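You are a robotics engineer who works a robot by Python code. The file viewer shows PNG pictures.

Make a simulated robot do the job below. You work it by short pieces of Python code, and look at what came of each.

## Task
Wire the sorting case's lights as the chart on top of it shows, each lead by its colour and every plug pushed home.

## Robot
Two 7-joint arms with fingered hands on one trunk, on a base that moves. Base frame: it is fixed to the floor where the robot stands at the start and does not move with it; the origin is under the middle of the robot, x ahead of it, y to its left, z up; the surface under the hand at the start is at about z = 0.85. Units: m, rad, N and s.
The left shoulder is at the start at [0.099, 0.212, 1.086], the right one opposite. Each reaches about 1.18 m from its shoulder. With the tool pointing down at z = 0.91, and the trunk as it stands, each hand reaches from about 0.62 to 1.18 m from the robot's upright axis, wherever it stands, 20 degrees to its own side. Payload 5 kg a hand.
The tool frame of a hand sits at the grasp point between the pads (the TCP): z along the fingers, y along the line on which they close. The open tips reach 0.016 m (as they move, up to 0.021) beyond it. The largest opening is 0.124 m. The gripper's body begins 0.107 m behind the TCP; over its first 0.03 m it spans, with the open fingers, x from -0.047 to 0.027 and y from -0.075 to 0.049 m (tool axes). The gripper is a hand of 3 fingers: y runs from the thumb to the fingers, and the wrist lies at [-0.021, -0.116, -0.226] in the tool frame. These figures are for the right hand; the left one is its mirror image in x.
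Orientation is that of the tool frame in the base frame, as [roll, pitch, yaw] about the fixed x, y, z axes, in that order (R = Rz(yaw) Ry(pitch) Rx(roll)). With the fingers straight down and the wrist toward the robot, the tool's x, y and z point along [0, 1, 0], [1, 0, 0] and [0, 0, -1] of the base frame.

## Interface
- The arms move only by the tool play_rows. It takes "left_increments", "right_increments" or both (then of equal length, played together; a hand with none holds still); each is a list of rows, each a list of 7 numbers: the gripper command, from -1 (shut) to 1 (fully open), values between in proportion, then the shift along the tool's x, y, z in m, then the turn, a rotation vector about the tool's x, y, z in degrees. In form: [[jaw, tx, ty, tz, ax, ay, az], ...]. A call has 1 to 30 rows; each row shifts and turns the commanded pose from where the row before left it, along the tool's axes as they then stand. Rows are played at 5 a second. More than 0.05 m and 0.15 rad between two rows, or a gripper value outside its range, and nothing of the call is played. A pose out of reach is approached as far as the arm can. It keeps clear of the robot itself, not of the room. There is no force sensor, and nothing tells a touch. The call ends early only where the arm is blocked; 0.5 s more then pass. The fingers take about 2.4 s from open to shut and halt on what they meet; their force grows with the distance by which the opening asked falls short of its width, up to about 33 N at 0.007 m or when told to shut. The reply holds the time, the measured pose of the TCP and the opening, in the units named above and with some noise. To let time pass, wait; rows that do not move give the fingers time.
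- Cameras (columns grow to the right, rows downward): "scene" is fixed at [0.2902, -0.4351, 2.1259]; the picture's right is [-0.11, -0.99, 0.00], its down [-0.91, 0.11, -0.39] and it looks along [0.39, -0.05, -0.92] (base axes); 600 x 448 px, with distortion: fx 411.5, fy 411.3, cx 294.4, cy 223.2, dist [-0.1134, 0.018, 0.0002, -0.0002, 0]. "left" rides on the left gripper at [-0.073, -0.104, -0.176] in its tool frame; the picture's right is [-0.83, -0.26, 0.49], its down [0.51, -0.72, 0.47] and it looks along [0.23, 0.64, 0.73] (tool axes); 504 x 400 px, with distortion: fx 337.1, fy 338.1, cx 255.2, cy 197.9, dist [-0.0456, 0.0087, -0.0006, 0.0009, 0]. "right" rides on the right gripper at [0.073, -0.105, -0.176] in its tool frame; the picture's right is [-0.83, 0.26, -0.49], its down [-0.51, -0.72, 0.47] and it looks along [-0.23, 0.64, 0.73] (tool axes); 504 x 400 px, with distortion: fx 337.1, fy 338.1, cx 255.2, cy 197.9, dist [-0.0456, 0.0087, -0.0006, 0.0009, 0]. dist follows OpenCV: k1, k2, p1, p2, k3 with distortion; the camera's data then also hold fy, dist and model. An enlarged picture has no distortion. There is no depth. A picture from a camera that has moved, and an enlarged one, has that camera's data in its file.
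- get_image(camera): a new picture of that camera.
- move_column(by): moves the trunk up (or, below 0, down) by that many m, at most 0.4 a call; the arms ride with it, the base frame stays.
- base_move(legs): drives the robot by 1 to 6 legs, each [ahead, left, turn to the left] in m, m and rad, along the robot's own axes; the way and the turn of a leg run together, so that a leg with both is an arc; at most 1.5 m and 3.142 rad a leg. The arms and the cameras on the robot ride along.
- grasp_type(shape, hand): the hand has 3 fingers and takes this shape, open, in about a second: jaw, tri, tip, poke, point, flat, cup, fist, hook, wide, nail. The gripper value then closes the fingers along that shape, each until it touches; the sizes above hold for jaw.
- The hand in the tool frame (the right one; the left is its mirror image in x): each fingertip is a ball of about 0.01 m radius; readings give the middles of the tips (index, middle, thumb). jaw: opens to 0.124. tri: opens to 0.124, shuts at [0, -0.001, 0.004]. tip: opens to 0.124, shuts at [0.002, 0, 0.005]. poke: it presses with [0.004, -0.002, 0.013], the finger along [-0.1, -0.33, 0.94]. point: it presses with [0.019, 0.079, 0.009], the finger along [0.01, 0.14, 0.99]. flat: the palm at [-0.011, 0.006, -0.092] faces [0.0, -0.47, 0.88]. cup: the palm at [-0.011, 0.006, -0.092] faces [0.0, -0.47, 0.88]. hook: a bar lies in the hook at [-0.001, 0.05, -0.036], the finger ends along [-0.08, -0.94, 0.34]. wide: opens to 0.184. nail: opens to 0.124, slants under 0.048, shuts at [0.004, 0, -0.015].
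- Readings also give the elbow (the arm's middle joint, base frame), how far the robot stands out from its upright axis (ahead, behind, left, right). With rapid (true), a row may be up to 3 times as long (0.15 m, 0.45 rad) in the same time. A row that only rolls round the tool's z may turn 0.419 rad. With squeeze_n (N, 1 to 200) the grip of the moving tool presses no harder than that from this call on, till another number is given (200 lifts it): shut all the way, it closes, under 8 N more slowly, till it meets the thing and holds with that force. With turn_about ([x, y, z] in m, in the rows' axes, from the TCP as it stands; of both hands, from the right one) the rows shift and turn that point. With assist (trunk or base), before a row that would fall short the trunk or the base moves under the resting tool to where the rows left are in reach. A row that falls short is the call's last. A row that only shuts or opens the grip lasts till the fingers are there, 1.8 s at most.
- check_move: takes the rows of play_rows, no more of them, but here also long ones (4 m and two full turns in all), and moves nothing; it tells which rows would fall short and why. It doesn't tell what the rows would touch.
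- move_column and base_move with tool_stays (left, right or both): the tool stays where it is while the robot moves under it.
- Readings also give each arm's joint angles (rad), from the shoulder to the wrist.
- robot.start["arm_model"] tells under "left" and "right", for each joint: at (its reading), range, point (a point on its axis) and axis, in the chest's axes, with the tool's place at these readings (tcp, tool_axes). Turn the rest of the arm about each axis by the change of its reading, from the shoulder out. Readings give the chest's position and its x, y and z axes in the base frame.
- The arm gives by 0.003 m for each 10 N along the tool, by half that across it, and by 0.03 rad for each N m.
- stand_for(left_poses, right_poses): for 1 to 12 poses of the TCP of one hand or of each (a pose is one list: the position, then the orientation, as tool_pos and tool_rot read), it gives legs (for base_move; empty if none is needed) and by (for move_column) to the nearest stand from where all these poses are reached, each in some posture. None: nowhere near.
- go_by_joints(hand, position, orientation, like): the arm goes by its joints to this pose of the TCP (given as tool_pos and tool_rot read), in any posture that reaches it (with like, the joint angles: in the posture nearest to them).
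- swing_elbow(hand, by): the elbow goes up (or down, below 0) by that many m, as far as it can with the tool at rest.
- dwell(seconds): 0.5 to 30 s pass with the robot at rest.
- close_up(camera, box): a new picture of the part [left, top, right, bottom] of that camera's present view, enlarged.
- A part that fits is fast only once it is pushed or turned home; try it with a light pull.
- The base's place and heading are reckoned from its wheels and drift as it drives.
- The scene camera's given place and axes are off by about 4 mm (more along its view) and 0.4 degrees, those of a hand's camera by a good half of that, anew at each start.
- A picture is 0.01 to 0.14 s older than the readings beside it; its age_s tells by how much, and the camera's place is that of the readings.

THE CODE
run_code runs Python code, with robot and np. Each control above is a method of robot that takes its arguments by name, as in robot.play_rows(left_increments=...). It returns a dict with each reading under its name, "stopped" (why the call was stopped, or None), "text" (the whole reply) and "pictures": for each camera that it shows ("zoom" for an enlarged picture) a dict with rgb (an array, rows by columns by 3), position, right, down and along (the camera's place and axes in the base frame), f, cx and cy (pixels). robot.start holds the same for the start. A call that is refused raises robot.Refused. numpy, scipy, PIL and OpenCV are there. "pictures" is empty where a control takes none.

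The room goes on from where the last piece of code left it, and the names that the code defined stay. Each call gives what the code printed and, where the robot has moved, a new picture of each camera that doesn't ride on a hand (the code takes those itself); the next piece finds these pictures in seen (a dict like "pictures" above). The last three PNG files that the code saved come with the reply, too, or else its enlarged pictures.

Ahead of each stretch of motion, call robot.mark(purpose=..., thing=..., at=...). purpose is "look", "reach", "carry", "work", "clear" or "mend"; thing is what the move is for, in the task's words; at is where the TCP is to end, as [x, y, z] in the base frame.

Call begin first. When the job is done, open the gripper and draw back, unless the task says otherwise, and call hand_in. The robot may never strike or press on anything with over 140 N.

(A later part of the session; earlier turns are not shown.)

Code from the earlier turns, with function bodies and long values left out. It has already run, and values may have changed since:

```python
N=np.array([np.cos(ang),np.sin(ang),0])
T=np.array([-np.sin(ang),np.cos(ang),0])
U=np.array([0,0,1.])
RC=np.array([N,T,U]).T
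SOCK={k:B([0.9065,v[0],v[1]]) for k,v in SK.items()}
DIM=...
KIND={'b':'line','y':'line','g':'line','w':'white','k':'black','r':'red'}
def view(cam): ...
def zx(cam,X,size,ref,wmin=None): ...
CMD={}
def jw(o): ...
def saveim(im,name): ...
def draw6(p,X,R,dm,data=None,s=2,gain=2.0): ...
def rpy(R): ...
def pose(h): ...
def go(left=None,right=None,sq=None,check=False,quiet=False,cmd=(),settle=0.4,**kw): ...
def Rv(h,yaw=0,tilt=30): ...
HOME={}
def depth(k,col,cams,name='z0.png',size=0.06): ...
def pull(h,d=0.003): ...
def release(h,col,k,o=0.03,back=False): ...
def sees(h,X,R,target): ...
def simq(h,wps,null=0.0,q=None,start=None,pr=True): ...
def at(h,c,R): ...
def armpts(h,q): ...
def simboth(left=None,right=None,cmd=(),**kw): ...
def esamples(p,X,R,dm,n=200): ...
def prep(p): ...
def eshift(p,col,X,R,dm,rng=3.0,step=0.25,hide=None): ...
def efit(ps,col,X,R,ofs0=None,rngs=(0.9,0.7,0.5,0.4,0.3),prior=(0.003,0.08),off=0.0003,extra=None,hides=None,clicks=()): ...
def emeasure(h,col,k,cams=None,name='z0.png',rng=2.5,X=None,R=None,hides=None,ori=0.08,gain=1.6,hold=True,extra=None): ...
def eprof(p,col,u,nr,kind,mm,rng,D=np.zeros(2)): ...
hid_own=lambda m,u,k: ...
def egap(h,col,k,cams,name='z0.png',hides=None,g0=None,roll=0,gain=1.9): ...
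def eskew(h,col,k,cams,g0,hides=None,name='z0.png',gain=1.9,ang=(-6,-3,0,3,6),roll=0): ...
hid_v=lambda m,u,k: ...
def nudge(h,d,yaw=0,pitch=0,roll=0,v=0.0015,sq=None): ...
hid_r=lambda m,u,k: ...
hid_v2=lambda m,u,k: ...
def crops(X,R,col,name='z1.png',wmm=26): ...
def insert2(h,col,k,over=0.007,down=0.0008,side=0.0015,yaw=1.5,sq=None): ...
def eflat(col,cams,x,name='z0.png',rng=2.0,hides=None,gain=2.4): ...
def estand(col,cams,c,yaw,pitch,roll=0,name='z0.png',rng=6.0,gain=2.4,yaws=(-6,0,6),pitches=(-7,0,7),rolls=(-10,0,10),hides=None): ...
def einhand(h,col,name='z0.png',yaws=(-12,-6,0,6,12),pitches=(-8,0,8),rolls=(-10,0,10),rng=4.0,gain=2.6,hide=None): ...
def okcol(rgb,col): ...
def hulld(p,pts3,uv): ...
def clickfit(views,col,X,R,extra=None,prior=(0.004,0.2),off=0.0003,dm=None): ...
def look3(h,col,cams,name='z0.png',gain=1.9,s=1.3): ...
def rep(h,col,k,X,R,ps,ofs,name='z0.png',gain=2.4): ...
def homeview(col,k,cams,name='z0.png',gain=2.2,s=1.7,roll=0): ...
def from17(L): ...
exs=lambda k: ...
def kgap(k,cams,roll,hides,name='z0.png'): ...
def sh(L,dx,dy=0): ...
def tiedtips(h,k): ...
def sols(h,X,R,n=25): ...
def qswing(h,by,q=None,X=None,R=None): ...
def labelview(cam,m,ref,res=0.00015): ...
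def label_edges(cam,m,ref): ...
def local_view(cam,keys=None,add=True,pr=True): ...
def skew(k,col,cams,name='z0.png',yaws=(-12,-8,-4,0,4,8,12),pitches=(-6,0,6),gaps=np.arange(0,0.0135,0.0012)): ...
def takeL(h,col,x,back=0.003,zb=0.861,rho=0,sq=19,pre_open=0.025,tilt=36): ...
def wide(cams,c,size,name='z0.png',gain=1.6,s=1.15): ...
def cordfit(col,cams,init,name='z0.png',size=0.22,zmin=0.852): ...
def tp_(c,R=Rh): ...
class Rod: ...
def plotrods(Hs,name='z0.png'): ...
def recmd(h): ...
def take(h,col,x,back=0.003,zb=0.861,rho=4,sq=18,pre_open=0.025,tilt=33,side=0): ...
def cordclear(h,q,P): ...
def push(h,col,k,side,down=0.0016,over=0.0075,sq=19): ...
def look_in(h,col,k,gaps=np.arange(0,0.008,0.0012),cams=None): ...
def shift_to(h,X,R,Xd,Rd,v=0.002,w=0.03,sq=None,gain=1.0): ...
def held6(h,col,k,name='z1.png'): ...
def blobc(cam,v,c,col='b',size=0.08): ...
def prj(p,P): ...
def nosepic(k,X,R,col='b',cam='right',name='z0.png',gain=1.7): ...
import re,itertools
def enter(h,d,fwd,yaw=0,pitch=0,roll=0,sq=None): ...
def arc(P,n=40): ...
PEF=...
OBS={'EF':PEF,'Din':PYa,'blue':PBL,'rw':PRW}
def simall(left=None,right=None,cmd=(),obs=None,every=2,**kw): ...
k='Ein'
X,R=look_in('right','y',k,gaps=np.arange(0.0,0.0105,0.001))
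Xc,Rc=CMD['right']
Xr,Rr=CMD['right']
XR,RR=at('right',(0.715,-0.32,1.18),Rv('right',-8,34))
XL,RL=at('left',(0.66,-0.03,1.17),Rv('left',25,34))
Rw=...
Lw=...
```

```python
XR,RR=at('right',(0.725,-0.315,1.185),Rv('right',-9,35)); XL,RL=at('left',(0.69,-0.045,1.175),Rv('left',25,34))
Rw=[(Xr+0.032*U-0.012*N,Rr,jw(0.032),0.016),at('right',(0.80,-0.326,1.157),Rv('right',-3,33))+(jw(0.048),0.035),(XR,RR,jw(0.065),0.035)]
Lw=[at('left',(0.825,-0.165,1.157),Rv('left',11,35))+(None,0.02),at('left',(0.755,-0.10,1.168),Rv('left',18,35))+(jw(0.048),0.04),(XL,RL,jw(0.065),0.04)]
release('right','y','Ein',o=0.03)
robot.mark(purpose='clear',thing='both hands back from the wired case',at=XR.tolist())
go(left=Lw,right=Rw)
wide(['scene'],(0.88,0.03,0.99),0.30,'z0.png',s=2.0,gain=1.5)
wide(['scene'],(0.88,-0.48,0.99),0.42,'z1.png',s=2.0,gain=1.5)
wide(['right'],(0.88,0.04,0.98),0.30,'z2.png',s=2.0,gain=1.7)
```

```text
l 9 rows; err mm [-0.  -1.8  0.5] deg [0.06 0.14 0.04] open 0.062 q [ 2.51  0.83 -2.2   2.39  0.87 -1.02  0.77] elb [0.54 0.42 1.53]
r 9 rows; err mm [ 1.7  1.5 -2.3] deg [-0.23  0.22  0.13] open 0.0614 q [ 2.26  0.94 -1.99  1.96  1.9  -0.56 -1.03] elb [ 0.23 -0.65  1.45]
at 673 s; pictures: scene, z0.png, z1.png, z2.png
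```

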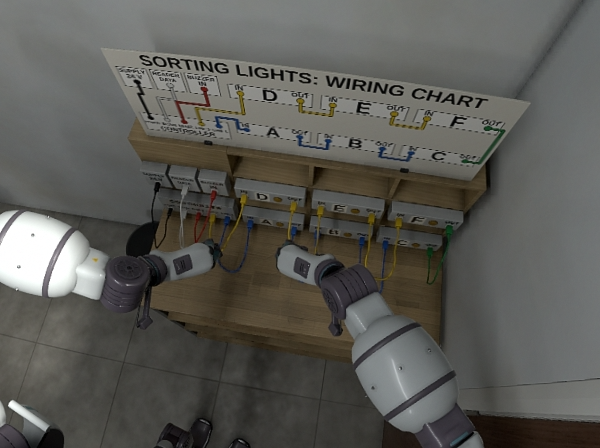

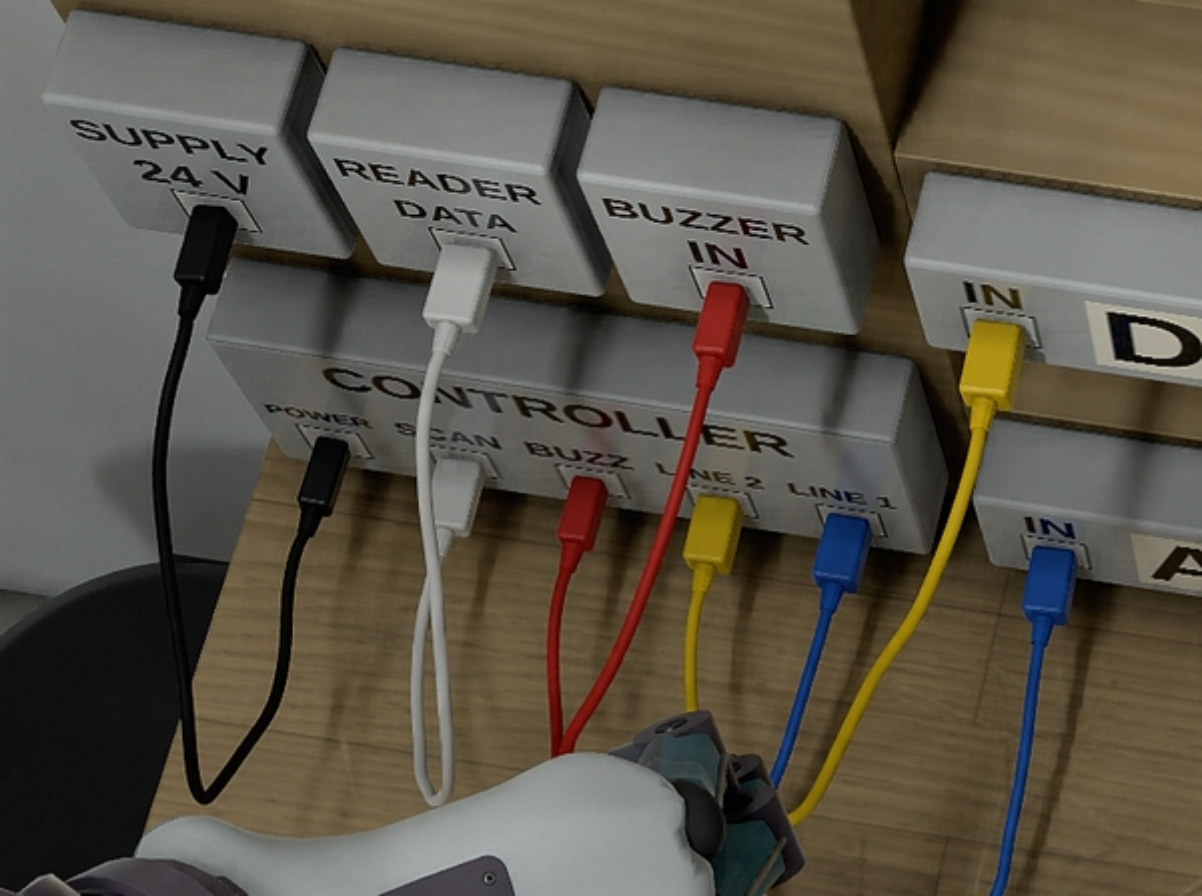

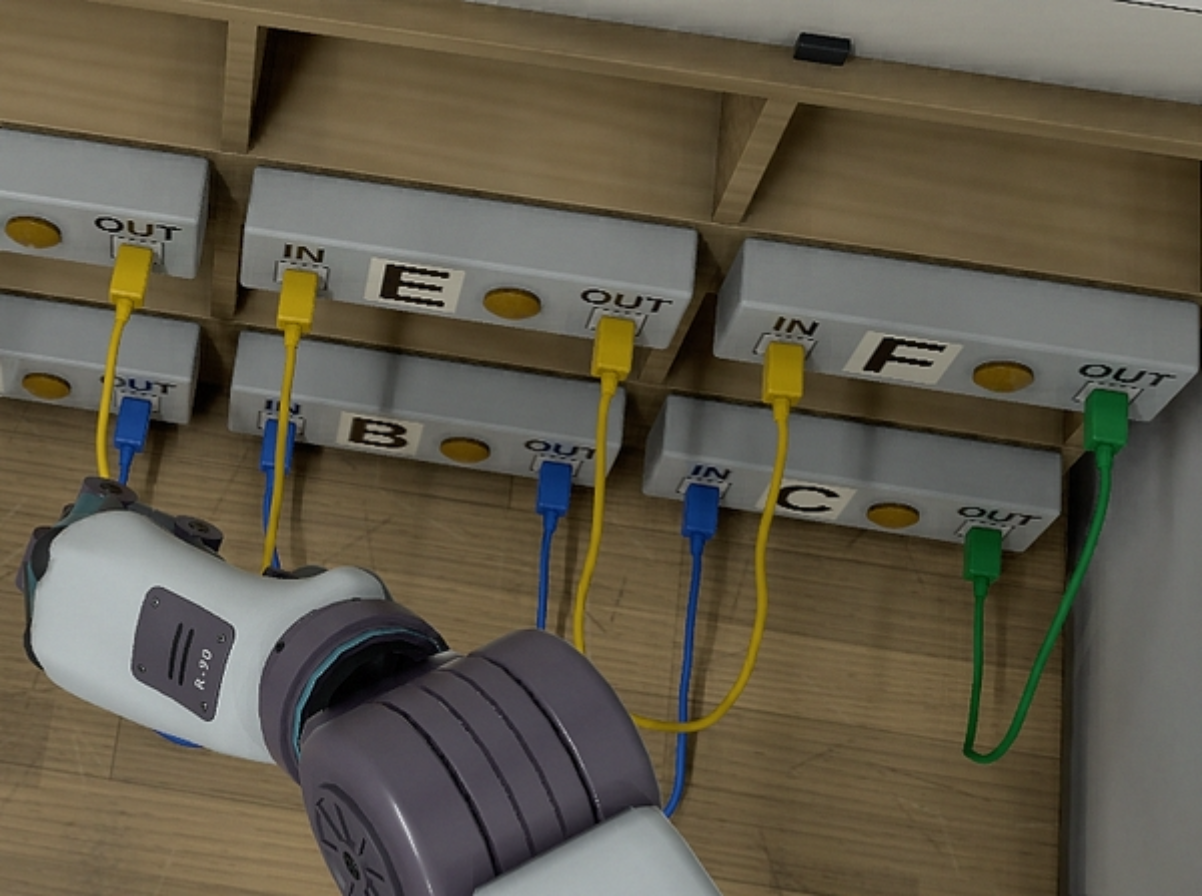

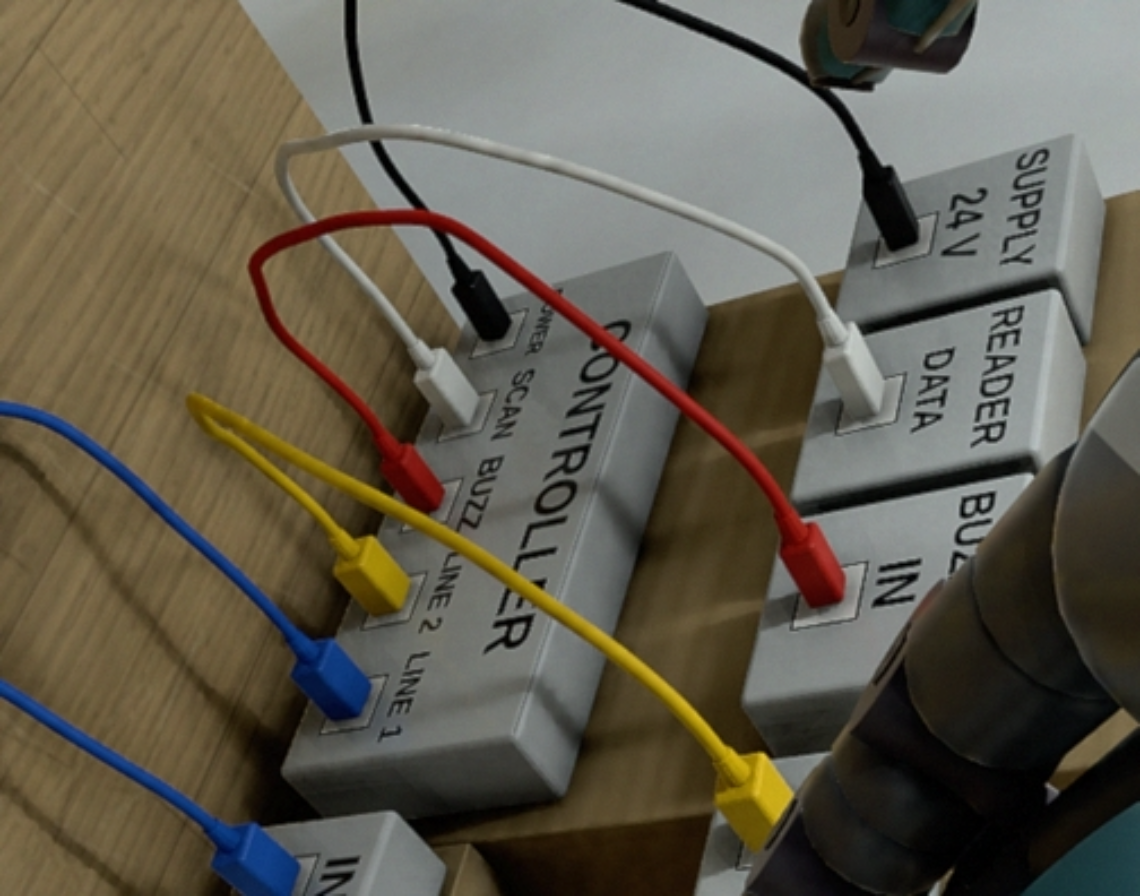

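```python
COLS=dict(L1='b',Ain='b',Aout='b',Bin='b',Bout='b',Cin='b',L2='y',Din='y',Dout='y',Ein='y',Eout='y',Fin='y',Cout='g',Fout='g',BUZZ='r',BZR='r')
print(KIND)
for k_,c_ in COLS.items():
    cams=['scene']+[h for h in('right','left') if int(re.match(r'clear (-?\d+)',sees(h,*pose(h),SOCK[k_]-0.012*N)).group(1))>6 and zx(h,SOCK[k_]-0.012*N,0.06,view(h)) is not None]
    try: print(cams,end=' '); depth(k_,c_,cams,name=None)
    except Exception as e: print(k_,'ERR',e)
r=robot.close_up(camera='scene',box=[95,35,330,195]); a=r['pictures']['zoom']['rgb']
r=robot.close_up(camera='scene',box=[300,45,535,205]); b=r['pictures']['zoom']['rgb']
saveim(np.hstack([a,b]),'z0.png')
```

```text
{'b': 'line', 'y': 'line', 'g': 'line', 'w': 'white', 'k': 'black', 'r': 'red'}
['scene', 'right', 'left'] L1 gap mm 0.4 each [0.0, -0.4, 0.0] [ 0.9 -0.4 -0.6] [42, 160, 154] 249 [ 0.  -0.2  0.1  0.2  0.1 -0.1]
['scene', 'right', 'left'] Ain gap mm 0.61 each [0.4, 0.4, 0.8] [-1.7 -0.8  1.7] [42, 157, 119] 218 [-0.  -0.3  0.2  0.   0.1  0. ]
['scene', 'right', 'left'] Aout gap mm 0.71 each [0.0, 1.2, 0.8] [ 0.8 -0.9 -1.1] [54, 131, 155] 241 [ 0.  -0.3  0.1  0.1  0.1  0.1]
['scene', 'right', 'left'] Bin gap mm 0.78 each [0.4, 0.4, 0.4] [-0.2 -2.1  0.4] [45, 119, 157] 234 [-0.2 -0.3  0.2  0.1  0.   0.3]
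['scene', 'left'] Bout gap mm 0.45 each [0.0, 0.0] [-0.4 -0.2  0.6] [55, 160] 180 [-0.1 -0.2  0.1  0.1]
['scene', 'left'] Cin gap mm 0.43 each [0.4, 0.0] [ 0.7 -1.  -0.2] [45, 163] 178 [-0.2 -0.1  0.1  0.1]
['scene', 'right', 'left'] L2 gap mm 0.73 each [0.8, 0.4, 0.8] [-1.  -1.4  1.1] [52, 156, 83] 218 [-0.  -0.2  0.1  0.3  0.1 -0.1]
['scene'] Din gap mm 0.7 each [0.8] [-0.5 -0.2  0.9] [42] 30 [-0.2 -0.1]
['scene', 'left'] Dout gap mm 0.51 each [0.8, -1.2] [-0.   0.  -1.9] [43, 144] 145 [ 0.1 -0.1 -0.   0. ]
['scene', 'left'] Ein gap mm 0.37 each [0.8, -0.8] [-1.3 -0.8 -0.3] [56, 149] 132 [ 0. -0.  0. -0.]
['scene', 'left'] Eout gap mm 0.28 each [0.4, 0.0] [ 1.7 -1.2 -0.4] [43, 156] 145 [ 0.1 -0.  -0.  -0.2]
['scene'] Fin gap mm 0.59 each [0.8] [-0.1  0.3  1.1] [49] 41 [-0.3 -0. ]
['scene'] Cout gap mm 0.38 each [0.4] [-0.  -0.3 -0.5] [55] 52 [-0.3 -0. ]
['scene'] Fout gap mm 0.05 each [0.0] [ 0.1 -0.1 -0.5] [55] 44 [-0.2 -0. ]
['scene', 'right', 'left'] BUZZ gap mm 0.33 each [0.8, 0.8, 1.2] [-0.7  0.4 -0.2] [50, 145, 110] 244 [-0.   0.   0.   0.3  0.2 -0.1]
['scene', 'right'] BZR gap mm 0.44 each [0.8, 0.4] [-6.6  0.8  0.8] [36, 134] 126 [ 0.   0.1  0.  -0.1]
at 673 s; pictures: z0.png
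```

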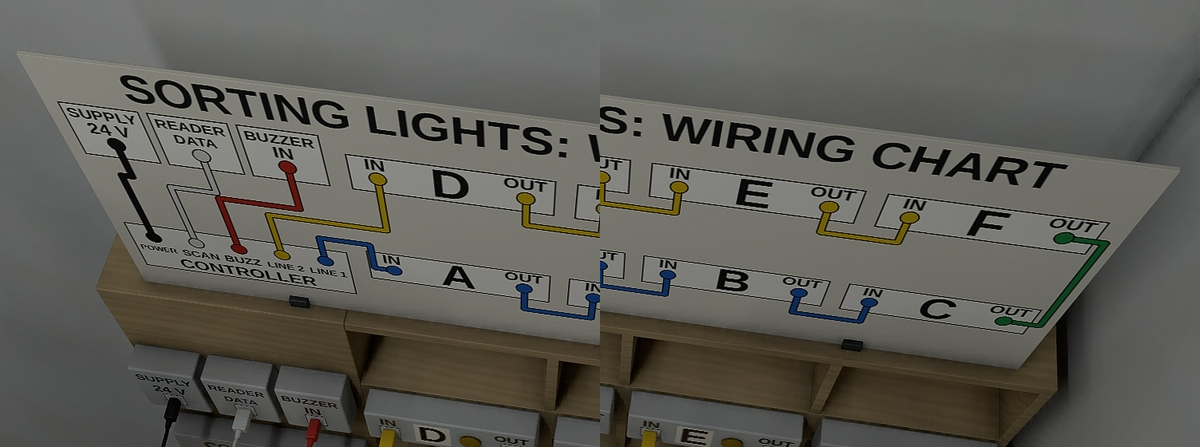

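```python
for k_,nm in(('SUP','z0.png'),('POW','z1.png')):
    try: kgap(k_,['right','scene'],(-12,-6,0,6,12),[None,None],name=nm)
    except Exception as e: print(k_,'ERR',e)
ims=[]
for k_ in('SCAN','READ'):
    dm=DIM['white']; home=SOCK[k_]-N*dm['L']/2; ps=[prep(zx(c,home,0.06,local_view(c,pr=False))) for c in('right','scene')]
    X,R,q,data,ofs=efit(ps,'w',home-0.0005*N,RC.copy(),rngs=(1.2,0.8,0.6,0.4),prior=(0.003,np.array([0.03,0.03,0.03])),extra=lambda X,R:exs(k_)(X,R)*2,hides=[lambda m,u,kk:kk==2]*2,off=0.0002)
    print(k_,'gap mm',round(((SOCK[k_]-X)@N-dm['L']/2)*1e3,2),rpy(R),q)
    p=ps[0]; im=draw6(p,X+ofs[0],R,dm,None,s=1.7*396/p['rgb'].shape[0],gain=1.5)[:668]; ims.append(im[:,int(im.shape[1]*.15):int(im.shape[1]*.85)])
saveim(np.hstack(ims),'z2.png')
```

```text
SUP gap mm 0.48 [-10.   -0.5   2. ] centre off [-0.7 -0.2] {'n': [196, 190], 'inl': 241, 'off': array([0.1, 0.1, 0.1, 0.2])}
POW gap mm 0.76 [11.6  2.   0.3] centre off [-0.   0.7] {'n': [202, 186], 'inl': 273, 'off': array([ 0.2, -0. ,  0. ,  0.1])}
SCAN gap mm 0.76 [3.  0.3 1.7] {'n': [169, 146], 'inl': 204, 'off': array([0.1, 0.1, 0. , 0.1])}
READ gap mm 0.54 [-1.4 -1.  -0.4] {'n': [191, 189], 'inl': 254, 'off': array([ 0.1,  0.3, -0.1,  0.2])}
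at 673 s; pictures: z0.png, z1.png, z2.png
```

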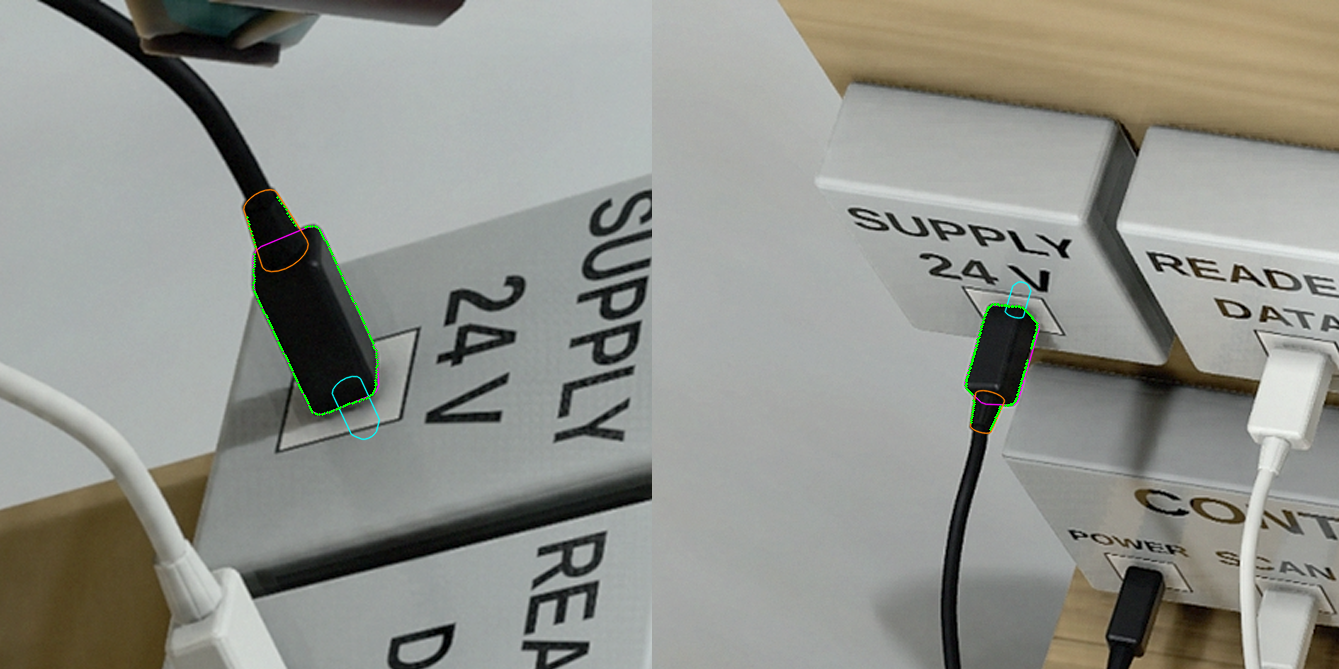

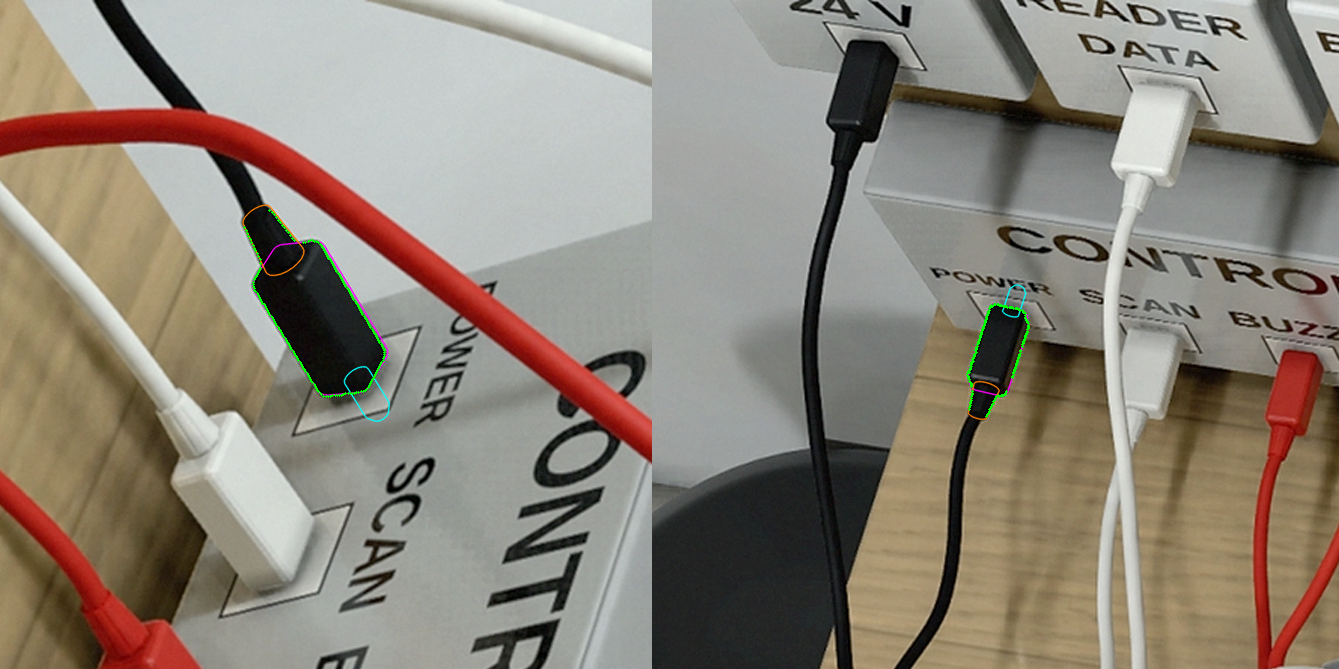

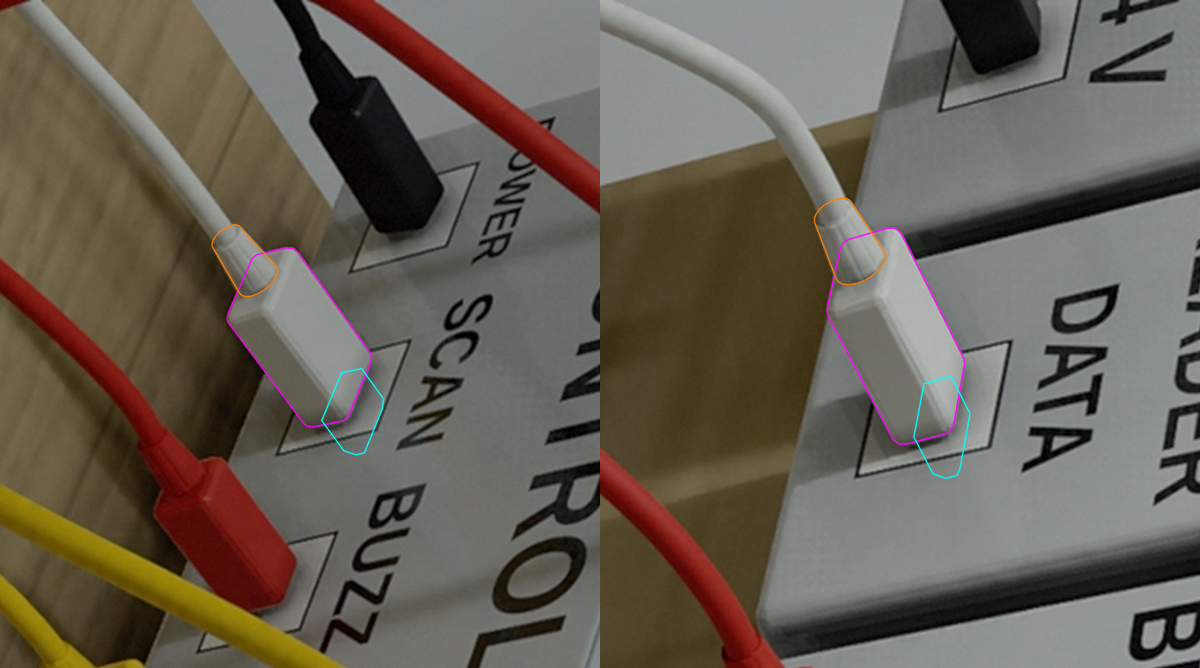

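Request:
hand_in()

```text
Handed in.
```

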